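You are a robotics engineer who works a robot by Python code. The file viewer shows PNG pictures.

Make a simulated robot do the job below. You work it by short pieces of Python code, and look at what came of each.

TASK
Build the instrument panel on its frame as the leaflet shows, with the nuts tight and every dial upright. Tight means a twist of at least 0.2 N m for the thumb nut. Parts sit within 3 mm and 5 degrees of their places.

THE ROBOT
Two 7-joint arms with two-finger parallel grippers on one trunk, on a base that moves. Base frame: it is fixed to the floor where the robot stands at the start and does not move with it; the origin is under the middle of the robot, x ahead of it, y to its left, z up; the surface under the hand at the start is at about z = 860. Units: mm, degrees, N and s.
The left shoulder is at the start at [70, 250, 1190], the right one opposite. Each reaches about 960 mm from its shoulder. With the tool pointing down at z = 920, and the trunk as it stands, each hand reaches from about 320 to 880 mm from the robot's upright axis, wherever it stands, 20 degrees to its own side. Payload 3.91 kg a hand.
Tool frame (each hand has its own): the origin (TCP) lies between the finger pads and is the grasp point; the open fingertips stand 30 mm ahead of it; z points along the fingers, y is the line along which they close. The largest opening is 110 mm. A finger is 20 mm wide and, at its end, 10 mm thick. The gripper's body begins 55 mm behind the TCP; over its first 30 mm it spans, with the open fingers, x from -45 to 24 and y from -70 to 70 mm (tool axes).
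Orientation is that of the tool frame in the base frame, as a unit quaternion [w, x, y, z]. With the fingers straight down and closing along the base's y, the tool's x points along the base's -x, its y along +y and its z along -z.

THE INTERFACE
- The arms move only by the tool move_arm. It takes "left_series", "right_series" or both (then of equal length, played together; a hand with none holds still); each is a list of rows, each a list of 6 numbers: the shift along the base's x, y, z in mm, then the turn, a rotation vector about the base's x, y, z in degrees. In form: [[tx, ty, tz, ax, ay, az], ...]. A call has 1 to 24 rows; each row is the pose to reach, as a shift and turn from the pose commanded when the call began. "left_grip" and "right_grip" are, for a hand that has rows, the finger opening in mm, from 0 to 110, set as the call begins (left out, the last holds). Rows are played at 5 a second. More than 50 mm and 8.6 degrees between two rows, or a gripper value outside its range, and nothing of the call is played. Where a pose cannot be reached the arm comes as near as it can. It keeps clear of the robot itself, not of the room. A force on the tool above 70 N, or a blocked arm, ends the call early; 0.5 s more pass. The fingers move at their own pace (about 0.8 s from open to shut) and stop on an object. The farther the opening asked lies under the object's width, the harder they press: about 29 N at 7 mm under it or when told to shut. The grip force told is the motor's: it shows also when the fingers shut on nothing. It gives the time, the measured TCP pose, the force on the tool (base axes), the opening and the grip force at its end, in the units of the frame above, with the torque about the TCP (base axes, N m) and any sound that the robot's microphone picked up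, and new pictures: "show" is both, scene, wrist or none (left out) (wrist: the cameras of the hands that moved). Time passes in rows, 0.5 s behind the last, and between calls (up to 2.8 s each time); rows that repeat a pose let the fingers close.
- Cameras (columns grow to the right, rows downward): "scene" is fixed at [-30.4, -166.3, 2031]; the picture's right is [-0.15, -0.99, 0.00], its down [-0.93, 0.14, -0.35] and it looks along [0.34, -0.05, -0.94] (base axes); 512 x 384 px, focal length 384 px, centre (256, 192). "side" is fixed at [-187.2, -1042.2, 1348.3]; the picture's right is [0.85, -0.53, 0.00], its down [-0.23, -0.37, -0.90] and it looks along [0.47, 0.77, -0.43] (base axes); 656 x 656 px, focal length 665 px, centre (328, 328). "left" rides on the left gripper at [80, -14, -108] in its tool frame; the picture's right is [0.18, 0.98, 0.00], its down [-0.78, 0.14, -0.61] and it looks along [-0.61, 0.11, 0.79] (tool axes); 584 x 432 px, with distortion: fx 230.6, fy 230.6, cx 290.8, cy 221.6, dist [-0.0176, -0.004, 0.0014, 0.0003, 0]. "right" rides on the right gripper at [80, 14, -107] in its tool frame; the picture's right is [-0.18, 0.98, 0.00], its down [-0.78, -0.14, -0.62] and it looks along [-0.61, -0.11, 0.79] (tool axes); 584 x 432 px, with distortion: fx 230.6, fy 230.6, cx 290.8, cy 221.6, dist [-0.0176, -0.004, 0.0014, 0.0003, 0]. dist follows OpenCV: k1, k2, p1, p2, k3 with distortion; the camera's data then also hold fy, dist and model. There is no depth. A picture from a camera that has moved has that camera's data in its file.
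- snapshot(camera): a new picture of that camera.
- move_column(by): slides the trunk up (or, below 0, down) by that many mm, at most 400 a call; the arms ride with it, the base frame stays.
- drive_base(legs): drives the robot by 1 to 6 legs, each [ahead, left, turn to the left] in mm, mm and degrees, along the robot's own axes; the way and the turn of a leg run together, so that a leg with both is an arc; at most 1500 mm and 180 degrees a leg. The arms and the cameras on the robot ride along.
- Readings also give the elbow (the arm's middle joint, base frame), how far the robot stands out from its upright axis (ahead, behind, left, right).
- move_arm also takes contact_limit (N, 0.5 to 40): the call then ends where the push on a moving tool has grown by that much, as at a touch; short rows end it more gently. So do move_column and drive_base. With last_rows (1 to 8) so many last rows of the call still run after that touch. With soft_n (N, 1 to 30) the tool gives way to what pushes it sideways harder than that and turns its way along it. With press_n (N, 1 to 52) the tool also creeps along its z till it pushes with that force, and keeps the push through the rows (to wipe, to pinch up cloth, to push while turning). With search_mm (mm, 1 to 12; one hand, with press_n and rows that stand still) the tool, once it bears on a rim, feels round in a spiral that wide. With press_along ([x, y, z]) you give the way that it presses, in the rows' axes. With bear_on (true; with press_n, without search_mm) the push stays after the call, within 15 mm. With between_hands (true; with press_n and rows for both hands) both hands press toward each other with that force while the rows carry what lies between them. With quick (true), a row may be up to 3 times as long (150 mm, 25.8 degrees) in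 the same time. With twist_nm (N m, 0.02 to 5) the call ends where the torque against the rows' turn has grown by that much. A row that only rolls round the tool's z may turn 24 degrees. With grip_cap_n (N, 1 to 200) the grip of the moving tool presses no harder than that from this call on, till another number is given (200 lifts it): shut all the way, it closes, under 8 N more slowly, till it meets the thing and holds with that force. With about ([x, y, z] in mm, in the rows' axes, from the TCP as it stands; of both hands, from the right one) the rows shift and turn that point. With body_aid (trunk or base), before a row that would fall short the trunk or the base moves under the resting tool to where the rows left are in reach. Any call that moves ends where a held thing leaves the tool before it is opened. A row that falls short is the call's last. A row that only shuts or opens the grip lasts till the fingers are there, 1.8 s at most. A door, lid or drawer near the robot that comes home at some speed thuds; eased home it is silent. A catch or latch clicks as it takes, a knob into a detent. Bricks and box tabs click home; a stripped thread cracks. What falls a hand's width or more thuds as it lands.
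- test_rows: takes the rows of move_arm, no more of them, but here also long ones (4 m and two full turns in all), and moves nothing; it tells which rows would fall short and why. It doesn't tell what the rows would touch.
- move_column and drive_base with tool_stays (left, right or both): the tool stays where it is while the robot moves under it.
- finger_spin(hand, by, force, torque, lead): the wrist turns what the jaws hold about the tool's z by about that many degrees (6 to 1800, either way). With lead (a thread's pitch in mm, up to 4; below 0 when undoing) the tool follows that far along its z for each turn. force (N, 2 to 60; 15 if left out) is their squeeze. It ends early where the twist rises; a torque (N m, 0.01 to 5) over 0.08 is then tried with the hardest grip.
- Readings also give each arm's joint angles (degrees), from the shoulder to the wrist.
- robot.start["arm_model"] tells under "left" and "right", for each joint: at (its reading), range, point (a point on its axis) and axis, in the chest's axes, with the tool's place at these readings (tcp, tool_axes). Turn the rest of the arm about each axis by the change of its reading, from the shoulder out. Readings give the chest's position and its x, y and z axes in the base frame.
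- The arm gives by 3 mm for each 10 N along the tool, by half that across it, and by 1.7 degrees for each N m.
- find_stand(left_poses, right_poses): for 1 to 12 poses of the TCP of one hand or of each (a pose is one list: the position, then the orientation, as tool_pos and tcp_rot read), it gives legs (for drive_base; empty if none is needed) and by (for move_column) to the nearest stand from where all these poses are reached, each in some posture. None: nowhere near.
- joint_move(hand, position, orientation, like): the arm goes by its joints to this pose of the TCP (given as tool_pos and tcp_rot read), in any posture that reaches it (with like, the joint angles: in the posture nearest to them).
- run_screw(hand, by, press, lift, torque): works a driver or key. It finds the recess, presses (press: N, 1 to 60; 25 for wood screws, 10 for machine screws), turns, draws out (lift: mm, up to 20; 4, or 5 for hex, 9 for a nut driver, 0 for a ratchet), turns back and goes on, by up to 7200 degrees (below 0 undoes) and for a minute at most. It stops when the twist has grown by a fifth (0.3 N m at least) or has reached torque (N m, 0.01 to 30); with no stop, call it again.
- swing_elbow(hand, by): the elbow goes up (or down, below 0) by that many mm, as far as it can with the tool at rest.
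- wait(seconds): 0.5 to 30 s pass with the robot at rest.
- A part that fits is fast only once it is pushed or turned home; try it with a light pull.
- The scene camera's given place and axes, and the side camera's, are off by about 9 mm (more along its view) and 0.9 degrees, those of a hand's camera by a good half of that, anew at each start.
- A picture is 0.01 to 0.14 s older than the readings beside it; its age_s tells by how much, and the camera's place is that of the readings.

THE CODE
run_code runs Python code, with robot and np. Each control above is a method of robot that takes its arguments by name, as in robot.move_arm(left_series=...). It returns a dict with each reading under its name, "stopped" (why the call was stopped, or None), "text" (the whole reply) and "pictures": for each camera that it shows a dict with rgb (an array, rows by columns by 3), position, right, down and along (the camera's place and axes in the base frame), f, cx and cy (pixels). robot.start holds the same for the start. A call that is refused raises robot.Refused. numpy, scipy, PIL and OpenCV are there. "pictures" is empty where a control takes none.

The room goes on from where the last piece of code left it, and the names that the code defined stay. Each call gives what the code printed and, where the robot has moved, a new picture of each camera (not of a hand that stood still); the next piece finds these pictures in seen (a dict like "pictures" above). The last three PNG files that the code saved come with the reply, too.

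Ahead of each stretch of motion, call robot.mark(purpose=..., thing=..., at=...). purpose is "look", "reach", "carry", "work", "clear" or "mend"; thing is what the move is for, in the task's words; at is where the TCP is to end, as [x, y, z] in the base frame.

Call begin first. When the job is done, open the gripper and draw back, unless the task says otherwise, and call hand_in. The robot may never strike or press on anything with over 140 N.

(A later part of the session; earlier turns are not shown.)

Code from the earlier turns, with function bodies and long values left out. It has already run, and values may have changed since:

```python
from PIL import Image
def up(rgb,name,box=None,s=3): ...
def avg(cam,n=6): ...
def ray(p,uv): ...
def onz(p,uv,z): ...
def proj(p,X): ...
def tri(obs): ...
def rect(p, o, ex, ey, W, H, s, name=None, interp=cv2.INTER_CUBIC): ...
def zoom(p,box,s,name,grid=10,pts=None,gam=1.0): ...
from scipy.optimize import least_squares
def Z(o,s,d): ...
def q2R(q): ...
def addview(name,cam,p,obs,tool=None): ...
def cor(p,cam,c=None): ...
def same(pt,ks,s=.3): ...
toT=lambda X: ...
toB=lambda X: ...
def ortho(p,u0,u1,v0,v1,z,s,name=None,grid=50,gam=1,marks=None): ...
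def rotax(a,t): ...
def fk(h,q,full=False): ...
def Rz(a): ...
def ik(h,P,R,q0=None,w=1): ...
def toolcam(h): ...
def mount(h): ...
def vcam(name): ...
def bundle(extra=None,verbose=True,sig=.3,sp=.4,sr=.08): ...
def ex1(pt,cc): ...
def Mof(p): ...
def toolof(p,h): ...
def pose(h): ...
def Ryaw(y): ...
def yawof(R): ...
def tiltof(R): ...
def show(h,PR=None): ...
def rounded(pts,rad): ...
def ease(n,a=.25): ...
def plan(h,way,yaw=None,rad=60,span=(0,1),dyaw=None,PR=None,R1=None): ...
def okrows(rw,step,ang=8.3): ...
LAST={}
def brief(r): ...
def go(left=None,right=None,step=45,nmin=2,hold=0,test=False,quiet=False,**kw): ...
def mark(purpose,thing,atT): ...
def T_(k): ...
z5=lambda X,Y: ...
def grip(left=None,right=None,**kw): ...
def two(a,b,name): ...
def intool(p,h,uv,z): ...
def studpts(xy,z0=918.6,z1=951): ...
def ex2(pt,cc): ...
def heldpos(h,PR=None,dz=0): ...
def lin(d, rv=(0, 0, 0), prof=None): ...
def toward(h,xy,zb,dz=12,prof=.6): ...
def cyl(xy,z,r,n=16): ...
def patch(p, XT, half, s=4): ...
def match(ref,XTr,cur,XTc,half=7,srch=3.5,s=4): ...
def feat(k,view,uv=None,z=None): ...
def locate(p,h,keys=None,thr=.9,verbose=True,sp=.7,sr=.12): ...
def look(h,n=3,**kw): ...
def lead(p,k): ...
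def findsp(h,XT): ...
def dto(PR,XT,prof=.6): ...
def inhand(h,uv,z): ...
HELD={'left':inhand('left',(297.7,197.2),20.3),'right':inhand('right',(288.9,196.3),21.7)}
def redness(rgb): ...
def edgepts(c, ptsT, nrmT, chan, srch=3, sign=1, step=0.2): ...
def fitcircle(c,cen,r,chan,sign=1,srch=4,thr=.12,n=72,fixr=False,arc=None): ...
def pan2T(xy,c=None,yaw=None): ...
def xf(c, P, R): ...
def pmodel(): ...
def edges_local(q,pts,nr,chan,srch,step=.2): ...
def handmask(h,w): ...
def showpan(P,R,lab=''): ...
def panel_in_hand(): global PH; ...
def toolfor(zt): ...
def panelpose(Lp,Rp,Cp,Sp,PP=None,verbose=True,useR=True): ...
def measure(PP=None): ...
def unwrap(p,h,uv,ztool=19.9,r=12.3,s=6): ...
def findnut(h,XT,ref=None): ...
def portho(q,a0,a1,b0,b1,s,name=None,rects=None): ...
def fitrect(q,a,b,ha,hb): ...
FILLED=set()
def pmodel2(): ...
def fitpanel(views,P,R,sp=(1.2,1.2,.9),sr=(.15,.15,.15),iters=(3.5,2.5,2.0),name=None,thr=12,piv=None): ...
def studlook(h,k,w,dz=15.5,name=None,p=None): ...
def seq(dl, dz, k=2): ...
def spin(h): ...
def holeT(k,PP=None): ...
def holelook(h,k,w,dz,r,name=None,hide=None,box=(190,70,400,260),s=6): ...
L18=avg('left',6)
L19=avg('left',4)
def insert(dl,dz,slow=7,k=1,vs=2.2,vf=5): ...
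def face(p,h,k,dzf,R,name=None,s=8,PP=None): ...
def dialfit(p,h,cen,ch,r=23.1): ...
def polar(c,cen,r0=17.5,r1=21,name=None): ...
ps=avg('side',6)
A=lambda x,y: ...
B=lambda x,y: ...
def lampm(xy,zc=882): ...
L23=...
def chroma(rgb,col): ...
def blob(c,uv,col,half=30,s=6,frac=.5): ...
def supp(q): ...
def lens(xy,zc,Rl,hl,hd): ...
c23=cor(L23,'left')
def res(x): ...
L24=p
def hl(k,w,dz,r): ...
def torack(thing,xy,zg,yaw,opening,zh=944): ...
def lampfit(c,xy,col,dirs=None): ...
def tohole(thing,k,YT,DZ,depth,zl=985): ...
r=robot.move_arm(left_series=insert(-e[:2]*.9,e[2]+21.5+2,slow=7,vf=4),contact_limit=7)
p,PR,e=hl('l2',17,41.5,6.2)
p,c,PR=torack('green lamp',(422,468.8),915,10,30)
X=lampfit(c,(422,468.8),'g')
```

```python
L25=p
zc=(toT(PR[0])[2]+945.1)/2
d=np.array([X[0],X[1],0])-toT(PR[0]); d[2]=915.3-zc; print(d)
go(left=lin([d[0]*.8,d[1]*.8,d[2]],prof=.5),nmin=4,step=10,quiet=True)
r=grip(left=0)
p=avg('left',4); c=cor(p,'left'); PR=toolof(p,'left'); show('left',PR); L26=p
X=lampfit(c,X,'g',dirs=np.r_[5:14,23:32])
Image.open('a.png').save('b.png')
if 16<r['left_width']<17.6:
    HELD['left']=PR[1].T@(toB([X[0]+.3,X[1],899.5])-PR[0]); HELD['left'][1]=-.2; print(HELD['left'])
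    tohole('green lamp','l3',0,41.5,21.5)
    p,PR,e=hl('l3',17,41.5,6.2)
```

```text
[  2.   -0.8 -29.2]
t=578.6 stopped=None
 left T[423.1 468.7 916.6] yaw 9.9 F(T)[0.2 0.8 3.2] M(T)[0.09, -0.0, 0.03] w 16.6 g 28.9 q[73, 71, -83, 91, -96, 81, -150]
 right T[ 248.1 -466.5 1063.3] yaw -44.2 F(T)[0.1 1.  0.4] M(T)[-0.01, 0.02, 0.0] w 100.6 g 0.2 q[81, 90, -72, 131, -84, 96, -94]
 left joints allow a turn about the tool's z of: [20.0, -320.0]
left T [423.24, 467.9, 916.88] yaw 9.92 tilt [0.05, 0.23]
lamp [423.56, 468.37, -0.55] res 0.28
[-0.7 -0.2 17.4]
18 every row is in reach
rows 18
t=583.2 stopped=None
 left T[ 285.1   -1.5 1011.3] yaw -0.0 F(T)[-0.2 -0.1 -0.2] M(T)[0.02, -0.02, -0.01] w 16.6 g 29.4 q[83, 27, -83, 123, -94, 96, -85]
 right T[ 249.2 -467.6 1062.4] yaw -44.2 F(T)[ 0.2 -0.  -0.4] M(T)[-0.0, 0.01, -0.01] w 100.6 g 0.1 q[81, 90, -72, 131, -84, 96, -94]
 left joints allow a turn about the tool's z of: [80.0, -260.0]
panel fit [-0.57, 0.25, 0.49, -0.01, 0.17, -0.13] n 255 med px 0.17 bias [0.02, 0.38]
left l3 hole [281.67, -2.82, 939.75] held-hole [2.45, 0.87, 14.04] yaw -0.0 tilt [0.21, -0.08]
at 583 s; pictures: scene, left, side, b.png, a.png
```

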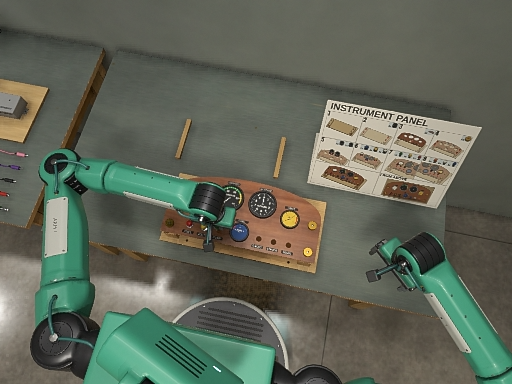

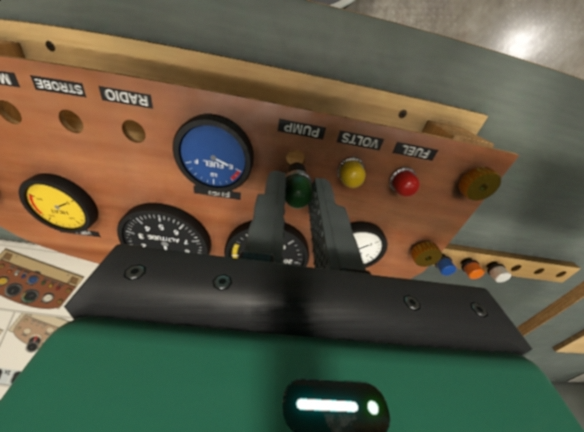

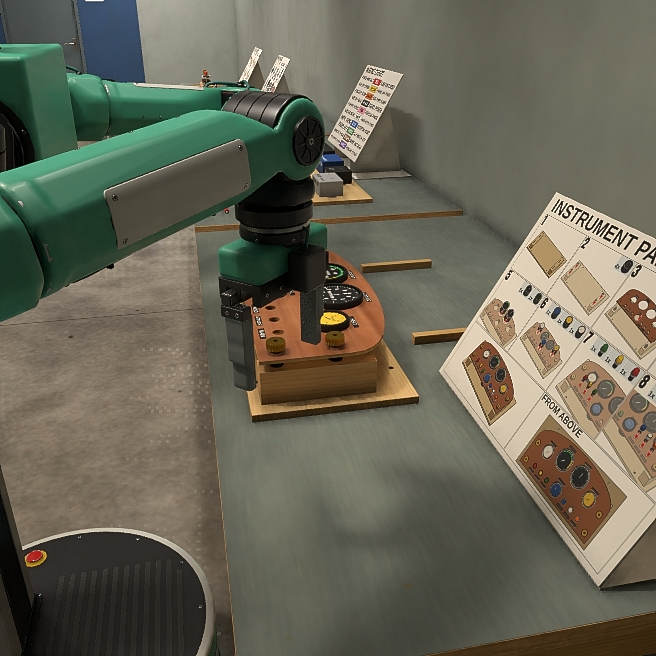

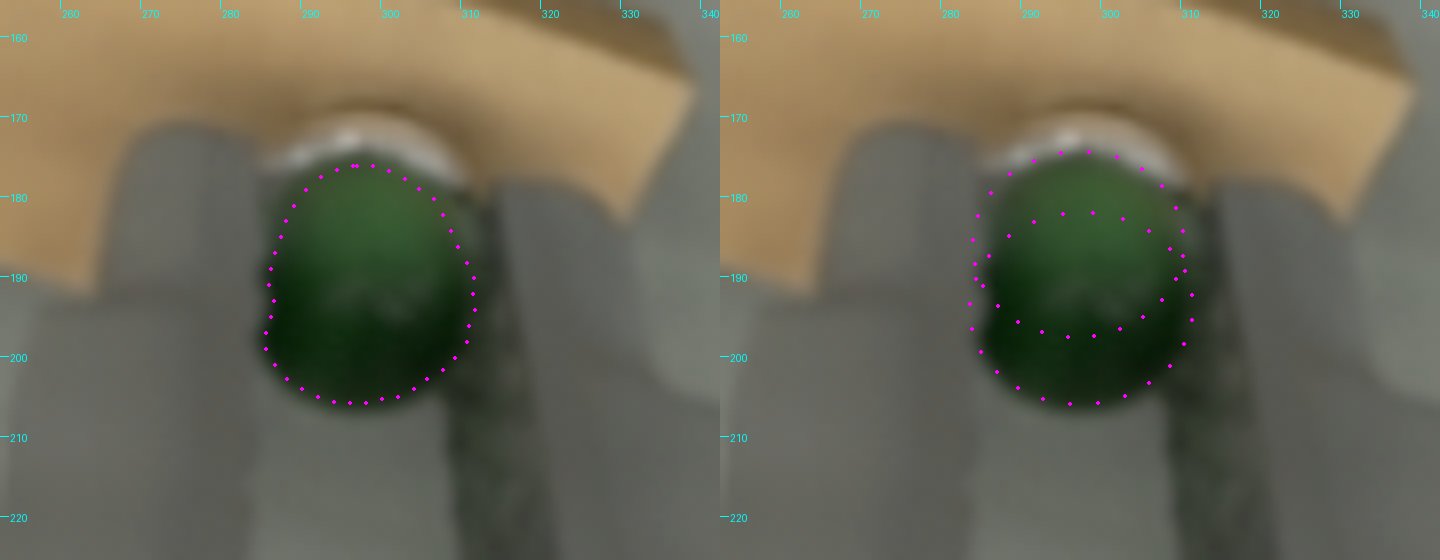

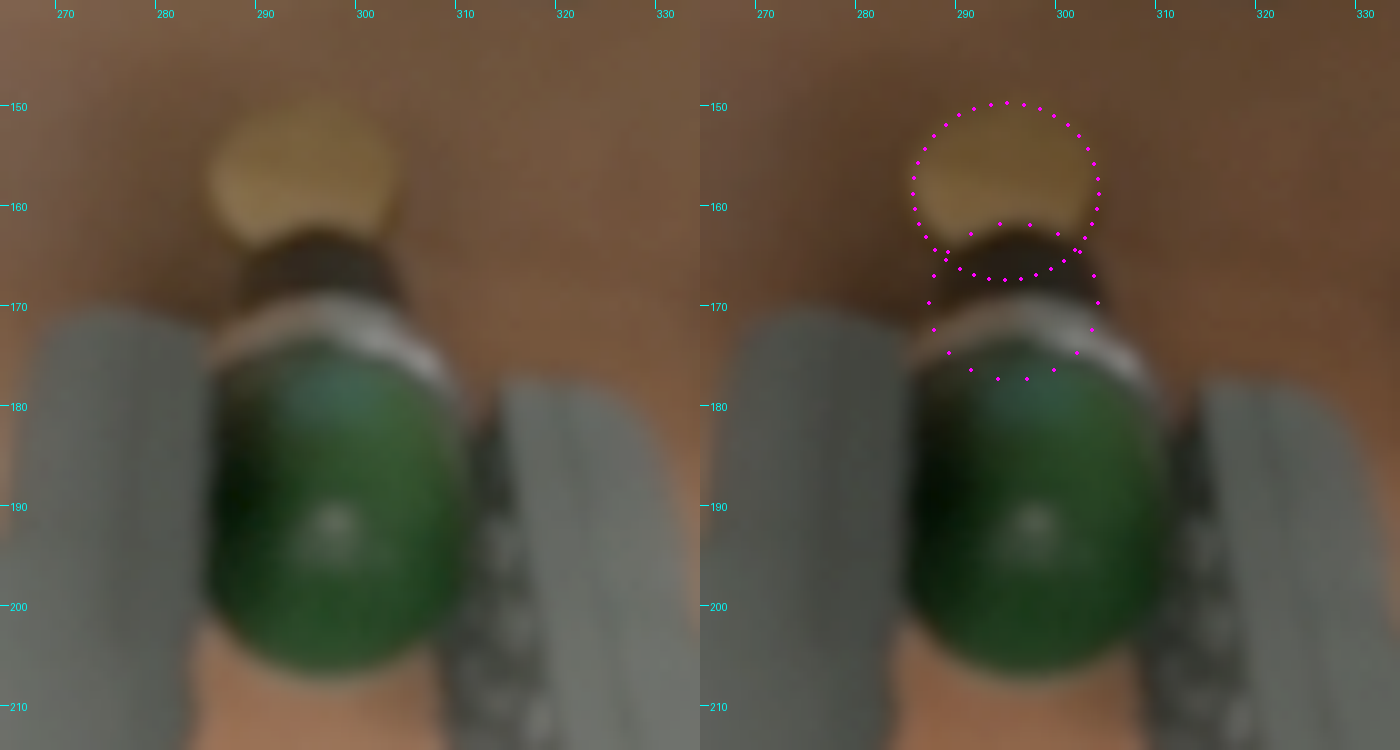

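```python
HELD['left']=HELD['left']+[0,.5,0]; e=e+[0,.5,0]
go(left=lin([-e[0]*.65,-e[1]*.65,-(e[2]-3.5)],prof=.7),nmin=3,step=8,quiet=True)
p,PR,e=hl('l3',17,41.5,6.2)
```

```text
panel fit [0.37, 0.04, -0.59, 0.02, 0.07, -0.07] n 244 med px 0.15 bias [-0.07, 0.41]
left l3 hole [282.71, -3.03, 938.63] held-hole [-0.4, 0.18, 3.23] yaw 0.0 tilt [0.33, -0.1]
at 584 s; pictures: scene, left, side, a.png
```

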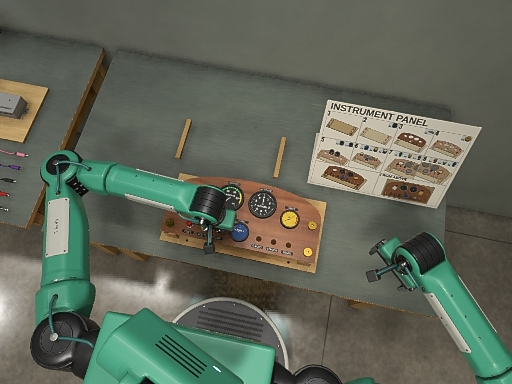

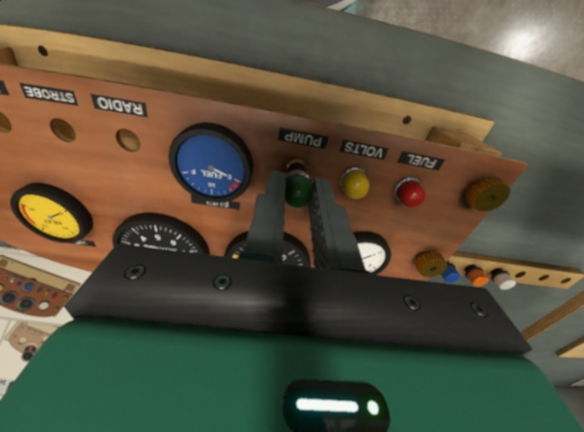

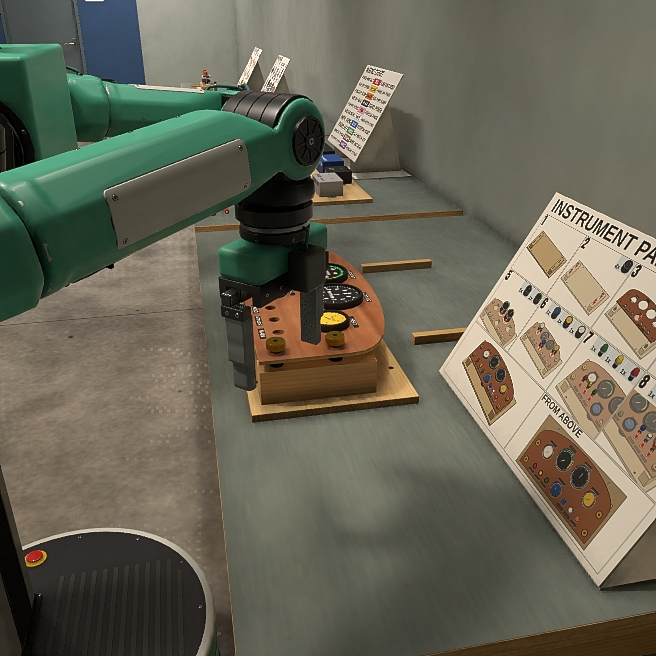

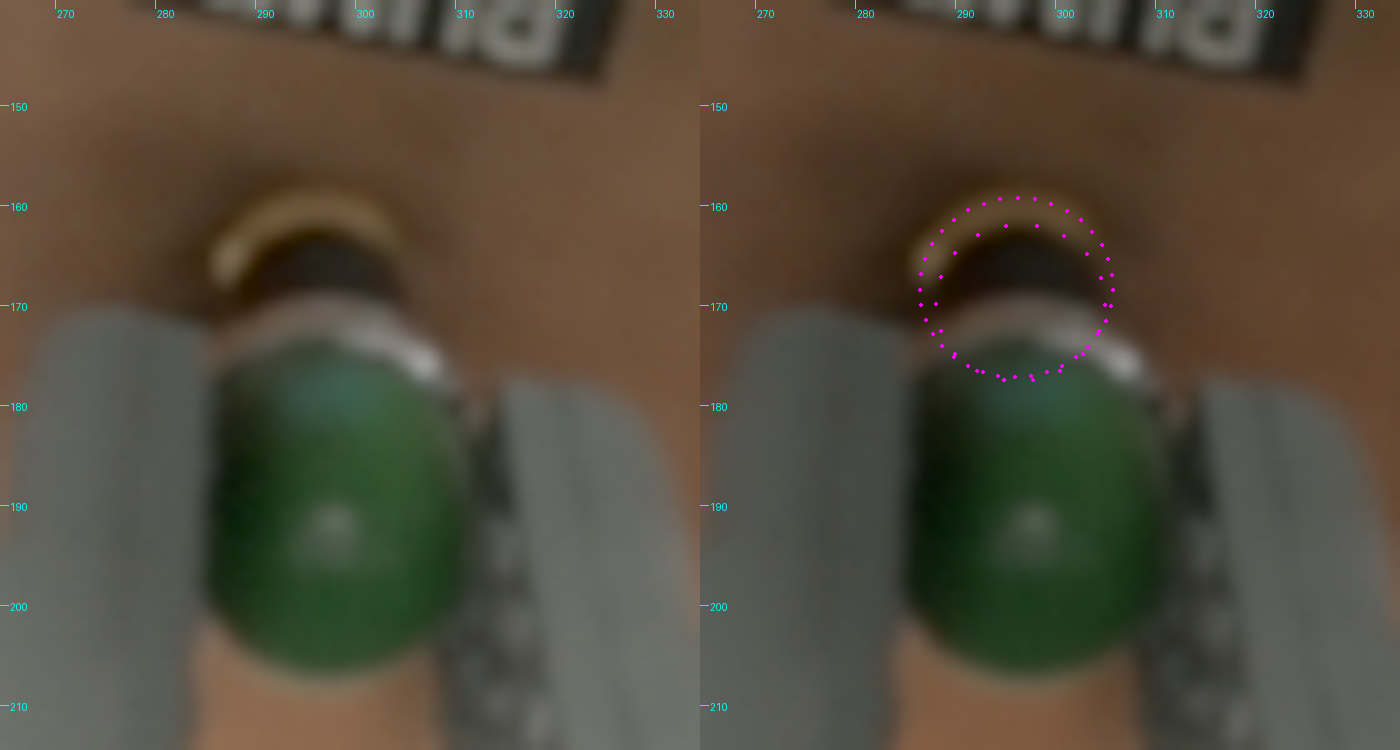

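```python
r=robot.move_arm(left_series=insert([0,-.45],e[2]+21.5+2,slow=7,vf=4),contact_limit=7); brief(r)
p,PR,e=hl('l3',17,41.5,6.2)
c26=cor(L26,'left'); c25=cor(L25,'left'); c24=cor(L24,'left')
a=zoom(L23,(0,95,200,190),7,None,10,None,gam=.7); b=zoom(L24,(0,110,200,205),7,None,10,None,gam=.7)
W=Image.new('RGB',(a.width,a.height*2)); W.paste(a,(0,0)); W.paste(b,(0,a.height)); W.save('b.png')
```

```text
t=586.7 stopped=None
 left T[281.1  -3.3 975.8] yaw 0.1 F(T)[2.7 1.6 4.7] M(T)[0.14, 0.04, -0.01] w 16.6 g 29.2 q[80, 27, -86, 123, -99, 94, -85]
 right T[ 249.5 -467.3 1062.4] yaw -44.2 F(T)[ 0.6 -0.2 -0.1] M(T)[0.01, 0.04, -0.02] w 100.6 g 0.1 q[81, 90, -72, 131, -84, 96, -94]
 left joints allow a turn about the tool's z of: [80.0, -260.0]
 heard: snap
panel fit [0.43, 0.43, -0.37, -0.04, 0.08, -0.02] n 210 med px 0.14 bias [-0.1, 0.37]
left l3 hole [282.81, -2.68, 938.86] held-hole [0.13, 0.19, -22.05] yaw 0.1 tilt [0.33, 0.09]
at 587 s; pictures: scene, left, side, a.png, b.png
```

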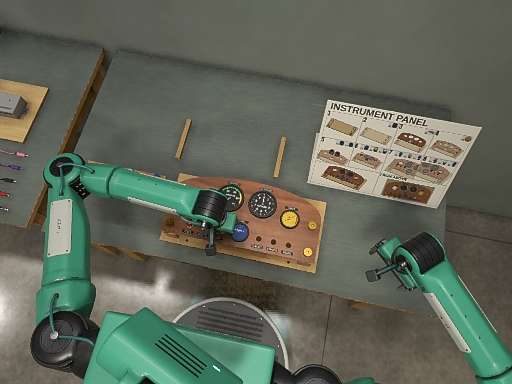

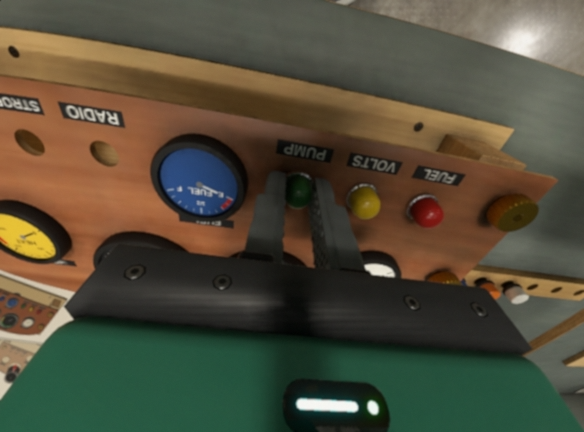

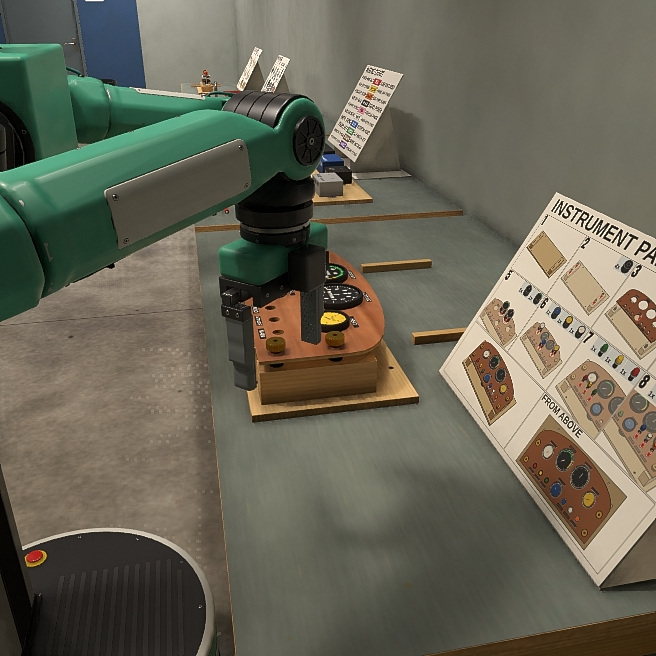

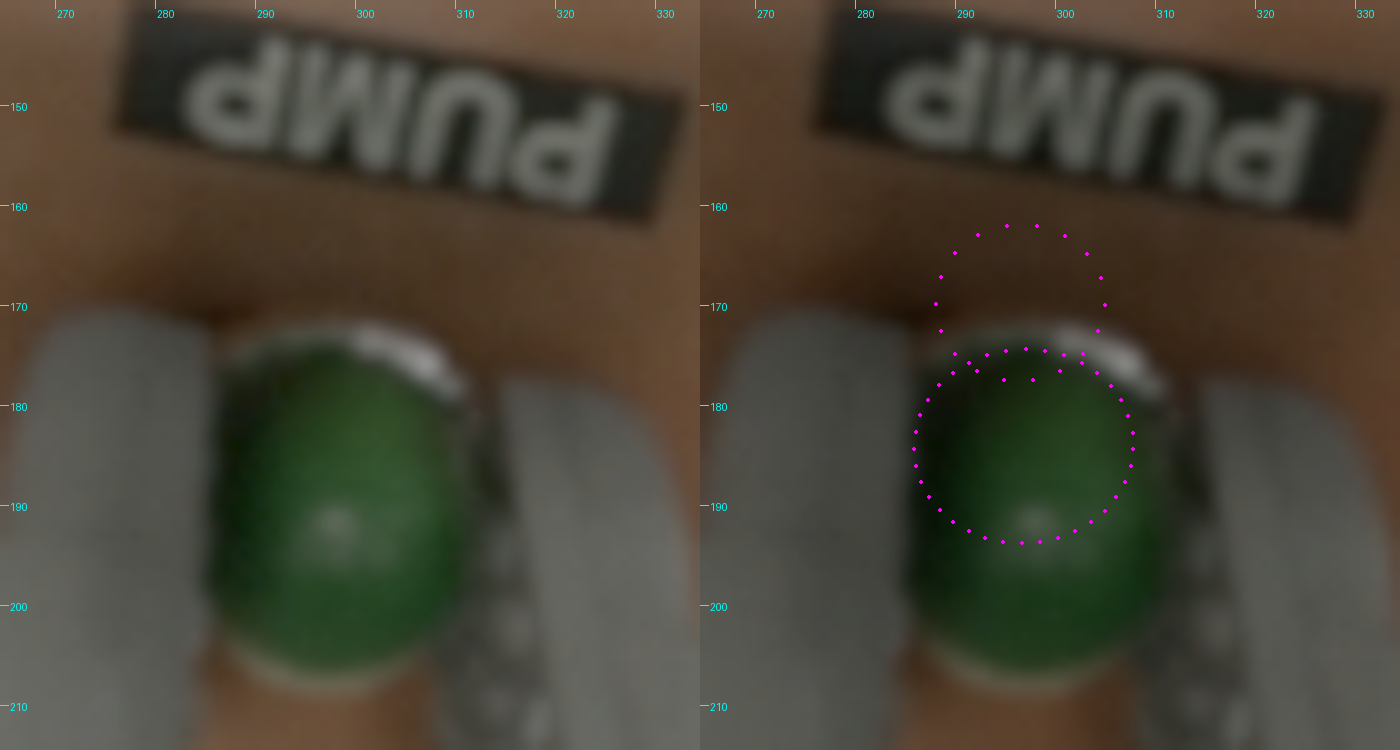

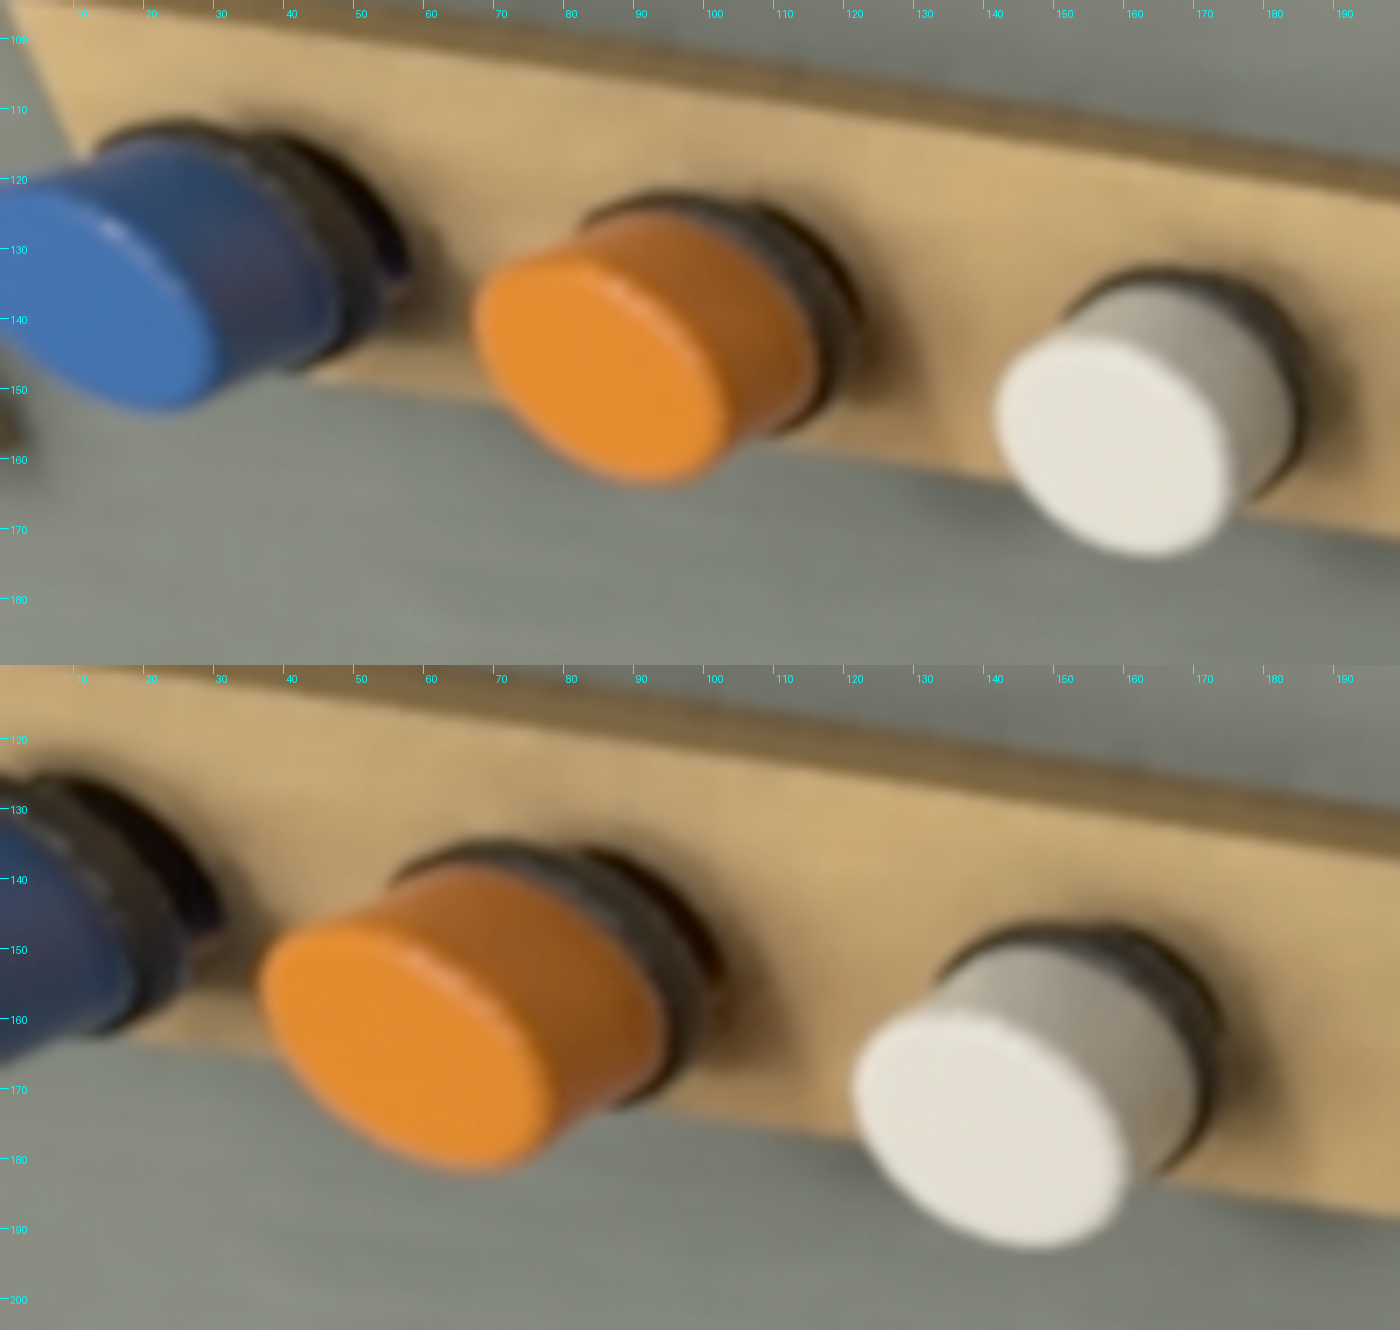

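```python
FILLED.add('l3')
def capm(xy,z0,R,h):
    an=np.arange(48)*np.pi/24
    return toB(np.concatenate([np.stack([xy[0]+r*np.cos(an),xy[1]+r*np.sin(an),z+0*an],1) for r,z in ((R,z0),(R,z0+h-1),(R-1,z0+h))]))
c18=cor(L18,'left'); c19=cor(L19,'left')
def chroma(rgb,col):
    a=rgb.astype(float); S=a.sum(2)+30; R_,G_,B_=a[...,0],a[...,1],a[...,2]
    return {'r':(R_-1.7*G_)/S,'y':(G_-1.7*B_)/S,'g':(G_-R_)/S,'b':(B_-R_)/S,'o':(R_-1.0*G_-1.0*B_)/S,'w':(B_-.6*R_)/255}[col]
views=[c23,c24,c18,c19]
obs=[(cc,blob(cc,proj(cc,toB(np.array([[422,288,892.]])))[0],'o',half=40)) for cc in views]
def res(x):
    o=[]
    for i,(cc,q) in enumerate(obs):
        d=x[5+3*i:8+3*i]; o+=list((supp(proj(cc,capm(x[:2]+d[:2],x[2]+d[2],*x[3:5])))-supp(q))/.5)+list(d/.9)
    return o
s=least_squares(res,[422,288,883,11,14]+[0]*12); print(s.x.round(2),np.std(s.fun))
ims=[zoom(cc,tuple(int(v) for v in (q[:,0].mean()-38,q[:,1].mean()-38,q[:,0].mean()+38,q[:,1].mean()+38)),5,None,10,q[::12],gam=.7) for cc,q in obs]
W=Image.new('RGB',(1520,380))
for i,m in enumerate(ims): W.paste(m,(380*i,0))
W.save('a.png')
```

```text
[423.  290.9 879.   11.1  16.6  -4.8   7.9   9.7   2.3  -5.6  -2.1  -0.9  -2.6  -2.2   3.4   0.4  -5.4] 2.9525451498916047
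at 587 s; pictures: a.png
```

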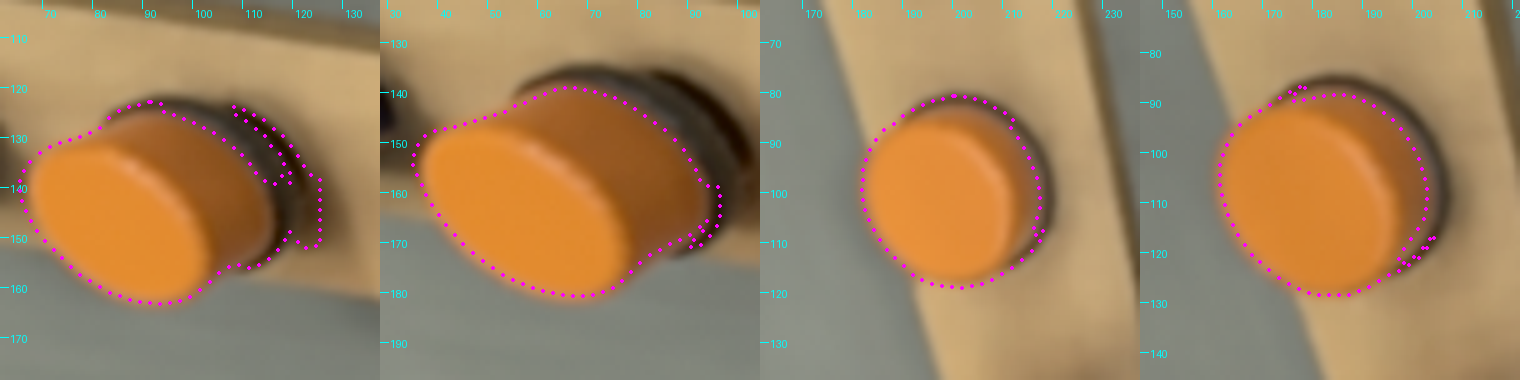

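```python
def chroma(rgb,col):
    a=rgb.astype(float); S=a.sum(2)+30; R_,G_,B_=a[...,0],a[...,1],a[...,2]
    return {'r':(R_-1.7*G_)/S,'y':(G_-1.7*B_)/S,'g':(G_-R_)/S,'b':(B_-R_)/(S+100),'o':(R_-1.25*G_)/(S+250),'w':(B_-.6*R_)/255}[col]
obs=[(cc,blob(cc,proj(cc,toB(np.array([[422,288,892.]])))[0],'o',half=40,frac=.6)) for cc in views]
s=least_squares(res,[422,288,883,11,14]+[0]*12); print(s.x.round(2),np.std(s.fun))
ims=[zoom(cc,tuple(int(v) for v in (q[:,0].mean()-38,q[:,1].mean()-38,q[:,0].mean()+38,q[:,1].mean()+38)),5,None,10,q[::12],gam=.7) for cc,q in obs]
W=Image.new('RGB',(1520,380))
for i,m in enumerate(ims): W.paste(m,(380*i,0))
W.save('a.png')
zoom(ps,(615,370,656,420),16,'b.png',10,None)
```

```text
[422.8 289.  882.9  10.1  13.6   0.2   0.3   0.4  -0.   -0.2   0.3  -1.5  -1.2   0.2   1.4   1.1  -0.9] 0.9105516454308465
at 587 s; pictures: a.png, b.png
```

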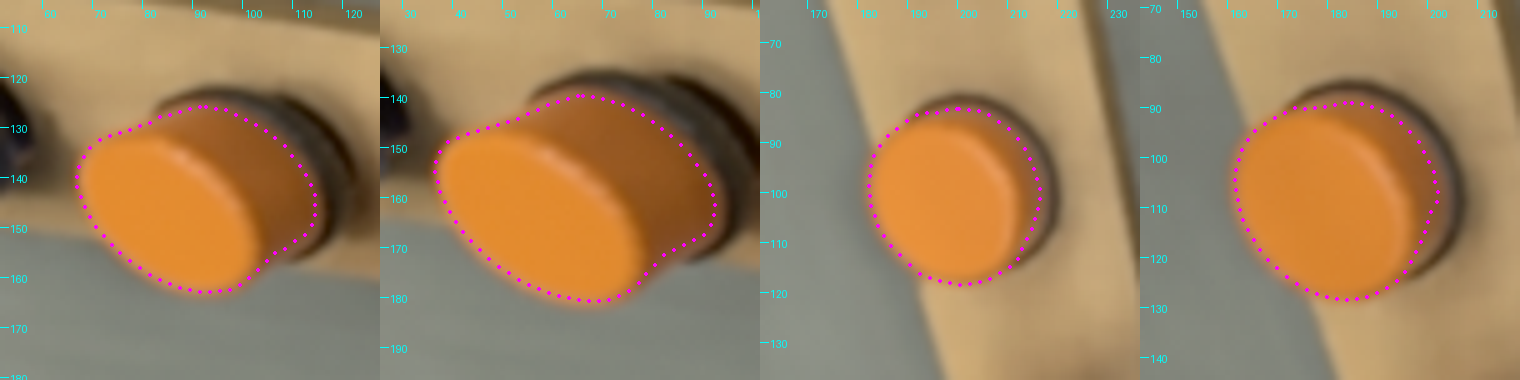

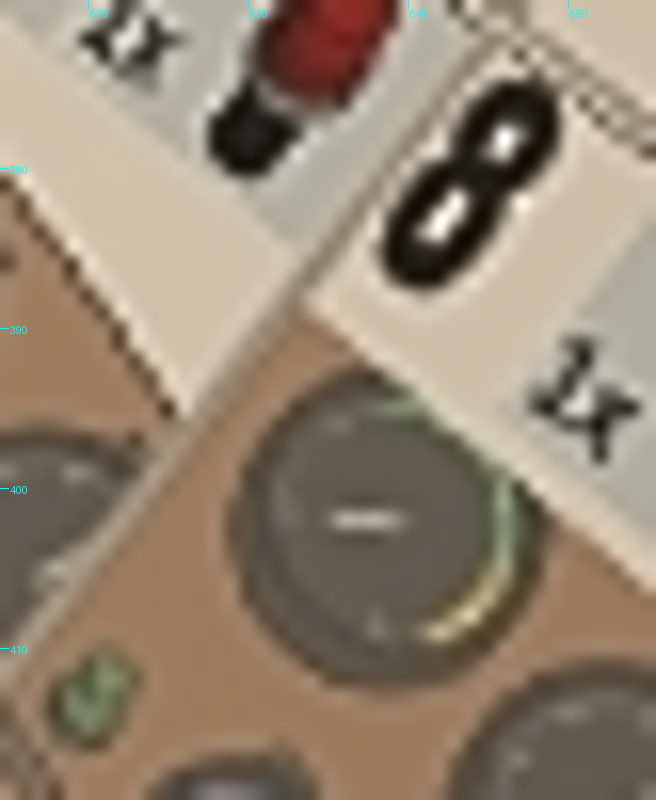

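```python
def knobfit(c,xy,col,dirs=None,frac=.5):
    q=blob(c,proj(c,toB(np.array([[xy[0],xy[1],892.]])))[0],col,half=34,frac=frac); dirs=np.arange(36) if dirs is None else dirs
    s=least_squares(lambda x:(supp(proj(c,capm(x[:2],883,10.4,13.7)))+x[2]-supp(q))[dirs],[xy[0],xy[1],0],loss='soft_l1',f_scale=.4)
    print('knob',s.x.round(2).tolist(),'res %.2f'%np.std(s.fun))
    u,v=q.mean(0).astype(int); box=(int(u)-45,int(v)-35,int(u)+45,int(v)+35)
    two(zoom(c,box,8,None,10,q[::12],gam=.7),zoom(c,box,8,None,10,proj(c,capm(s.x[:2],883,10.5,13.7)[:96:2]),gam=.7),'b.png')
    return s.x[:2]
p,c,PR=torack('blue knob',(422.8,244),915,0,32,zh=942)
ZR=toT(np.array(LAST['left_tool_pos']))[2]
X=knobfit(c,(422.8,244),'b')
```

```text
12 every row is in reach
rows 12
t=590.2 stopped=None
 left T[424.2 243.4 940.1] yaw -0.0 F(T)[-0.   0.1  0.1] M(T)[0.02, -0.02, 0.02] w 31.8 g 0.0 q[78, 54, -85, 105, -98, 87, -130]
 right T[ 248.1 -467.1 1063.3] yaw -44.2 F(T)[ 0.1 -0.4 -0.2] M(T)[-0.02, -0.02, 0.0] w 100.6 g 0.1 q[81, 90, -72, 131, -84, 97, -94]
 left joints allow a turn about the tool's z of: [40.0, -300.0]
left T [423.25, 241.64, 939.71] yaw -0.09 tilt [-0.4, -0.16]
knob [422.02, 242.87, -1.27] res 0.69
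at 590 s; pictures: scene, left, side, b.png
```

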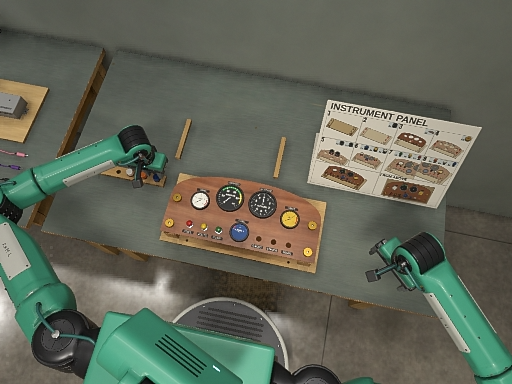

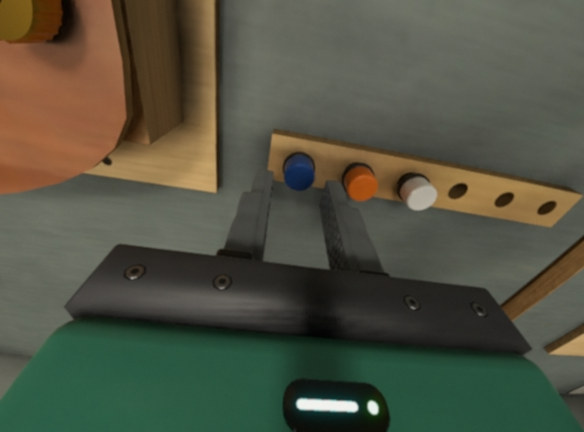

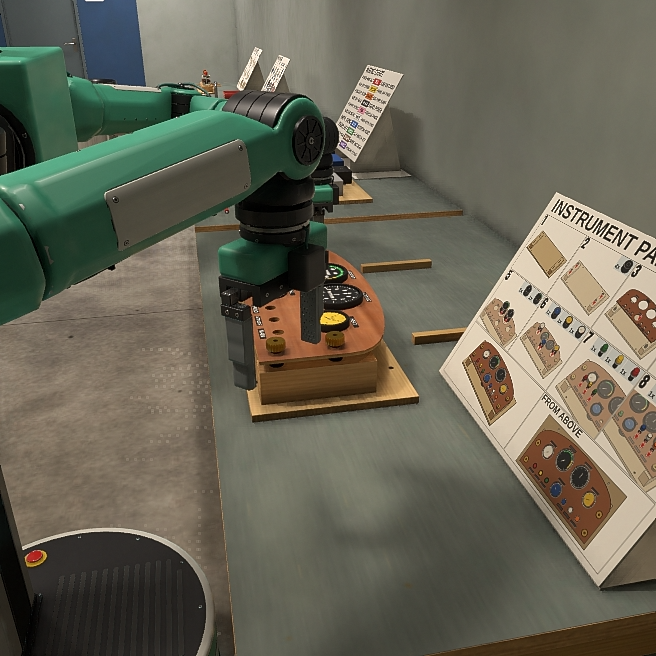

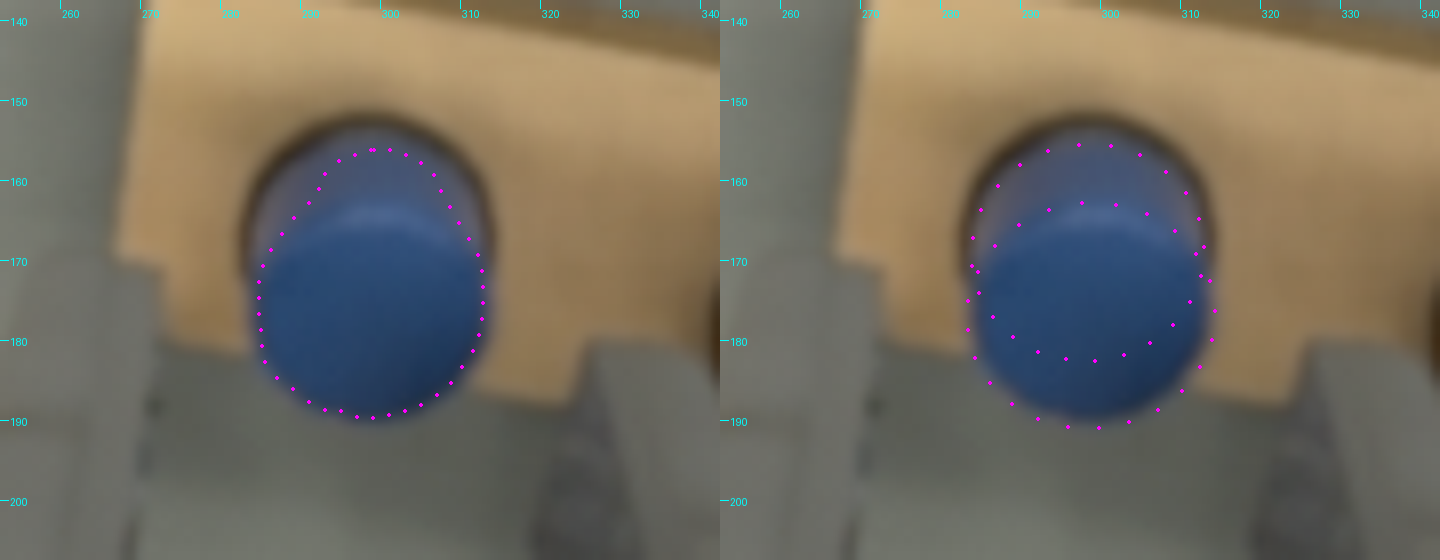

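```python
zc=(toT(PR[0])[2]+ZR)/2
d=np.array([X[0]-.5,X[1],0])-toT(PR[0]); d[2]=915-zc; print(d)
go(left=lin([d[0]*.7,d[1]*.7,d[2]],prof=.5),nmin=4,step=10,quiet=True)
r=grip(left=0)
p=avg('left',4); c=cor(p,'left'); PR=toolof(p,'left'); show('left',PR); L27=p
X=knobfit(c,X,'b',dirs=np.r_[4:15])
```

```text
[ -1.7   1.2 -24.9]
t=591.8 stopped=None
 left T[420.9 245.5 917.8] yaw -0.1 F(T)[ 0.4  1.1 -0.2] M(T)[0.04, 0.0, 0.02] w 19.5 g 29.0 q[76, 55, -86, 105, -100, 85, -130]
 right T[ 248.  -467.2 1063.3] yaw -44.2 F(T)[ 0.4 -0.1  0.3] M(T)[-0.03, -0.04, -0.01] w 100.6 g 0.1 q[81, 90, -72, 131, -84, 97, -94]
 left joints allow a turn about the tool's z of: [40.0, -300.0]
left T [420.94, 245.91, 917.37] yaw -0.07 tilt [-0.44, -0.08]
knob [426.03, 246.21, -3.96] res 0.14
at 592 s; pictures: scene, left, side, b.png
```

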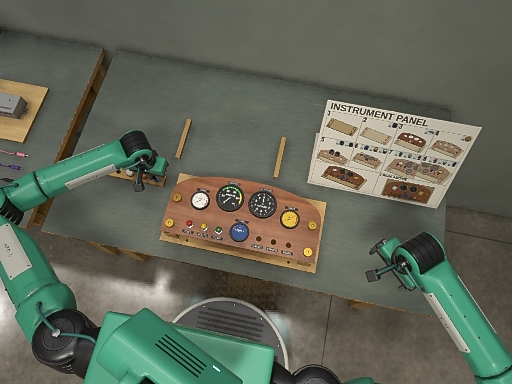

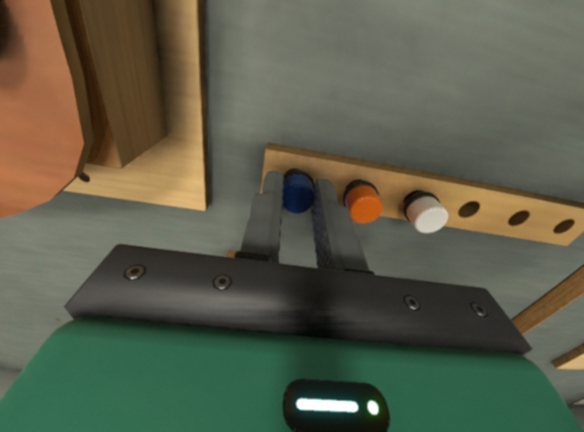

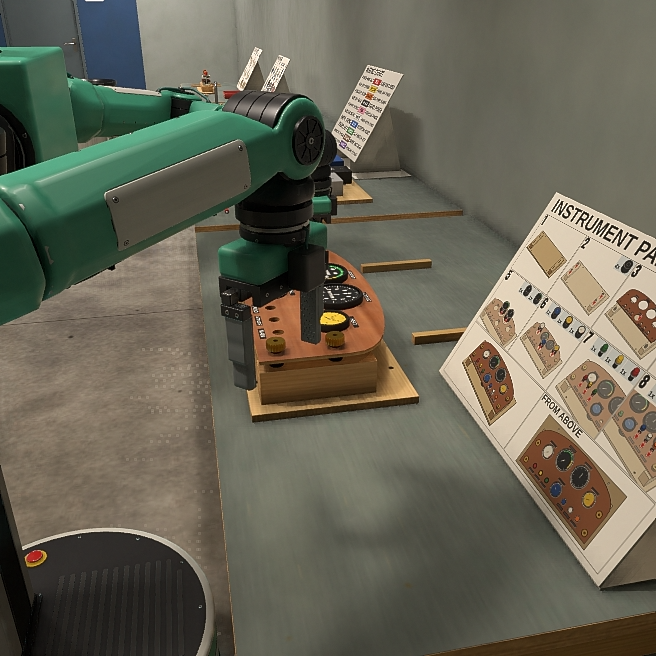

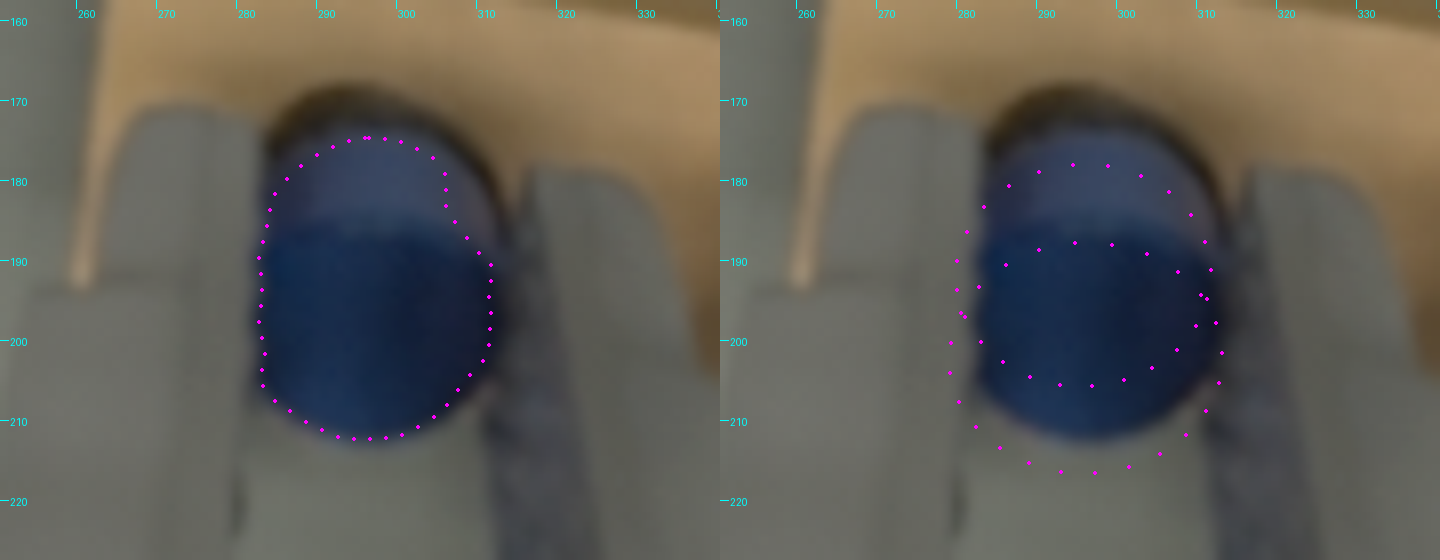

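```python
HELD['left']=PR[1].T@(toB([422.7,246.1,896.7])-PR[0]); HELD['left'][1]=0; print(HELD['left'])
tohole('blue knob','k1',0,38.7,21.5,zl=1005)
p,PR,e=hl('k1',20,38.7,7.2)
```

```text
[-1.9  0.  20.7]
16 every row is in reach
rows 16
t=595.4 stopped=None
 left T[ 279.1 -125.2 1011.7] yaw 0.2 F(T)[-0.1 -0.1 -0.3] M(T)[-0.02, 0.02, 0.0] w 19.5 g 28.8 q[85, 9, -85, 111, -94, 95, -79]
 right T[ 248.1 -467.5 1063.2] yaw -44.2 F(T)[-0.8  0.4 -0.5] M(T)[0.01, 0.04, -0.02] w 100.6 g 0.0 q[81, 89, -71, 131, -84, 97, -93]
 left joints allow a turn about the tool's z of: [90.0, -250.0]
panel fit [-0.98, 0.24, 0.18, -0.03, 0.04, -0.01] n 241 med px 0.15 bias [0.05, 0.36]
left k1 hole [280.99, -122.89, 939.39] held-hole [-1.09, -1.32, 13.47] yaw 0.1 tilt [0.27, -0.33]
at 595 s; pictures: scene, left, side, a.png
```

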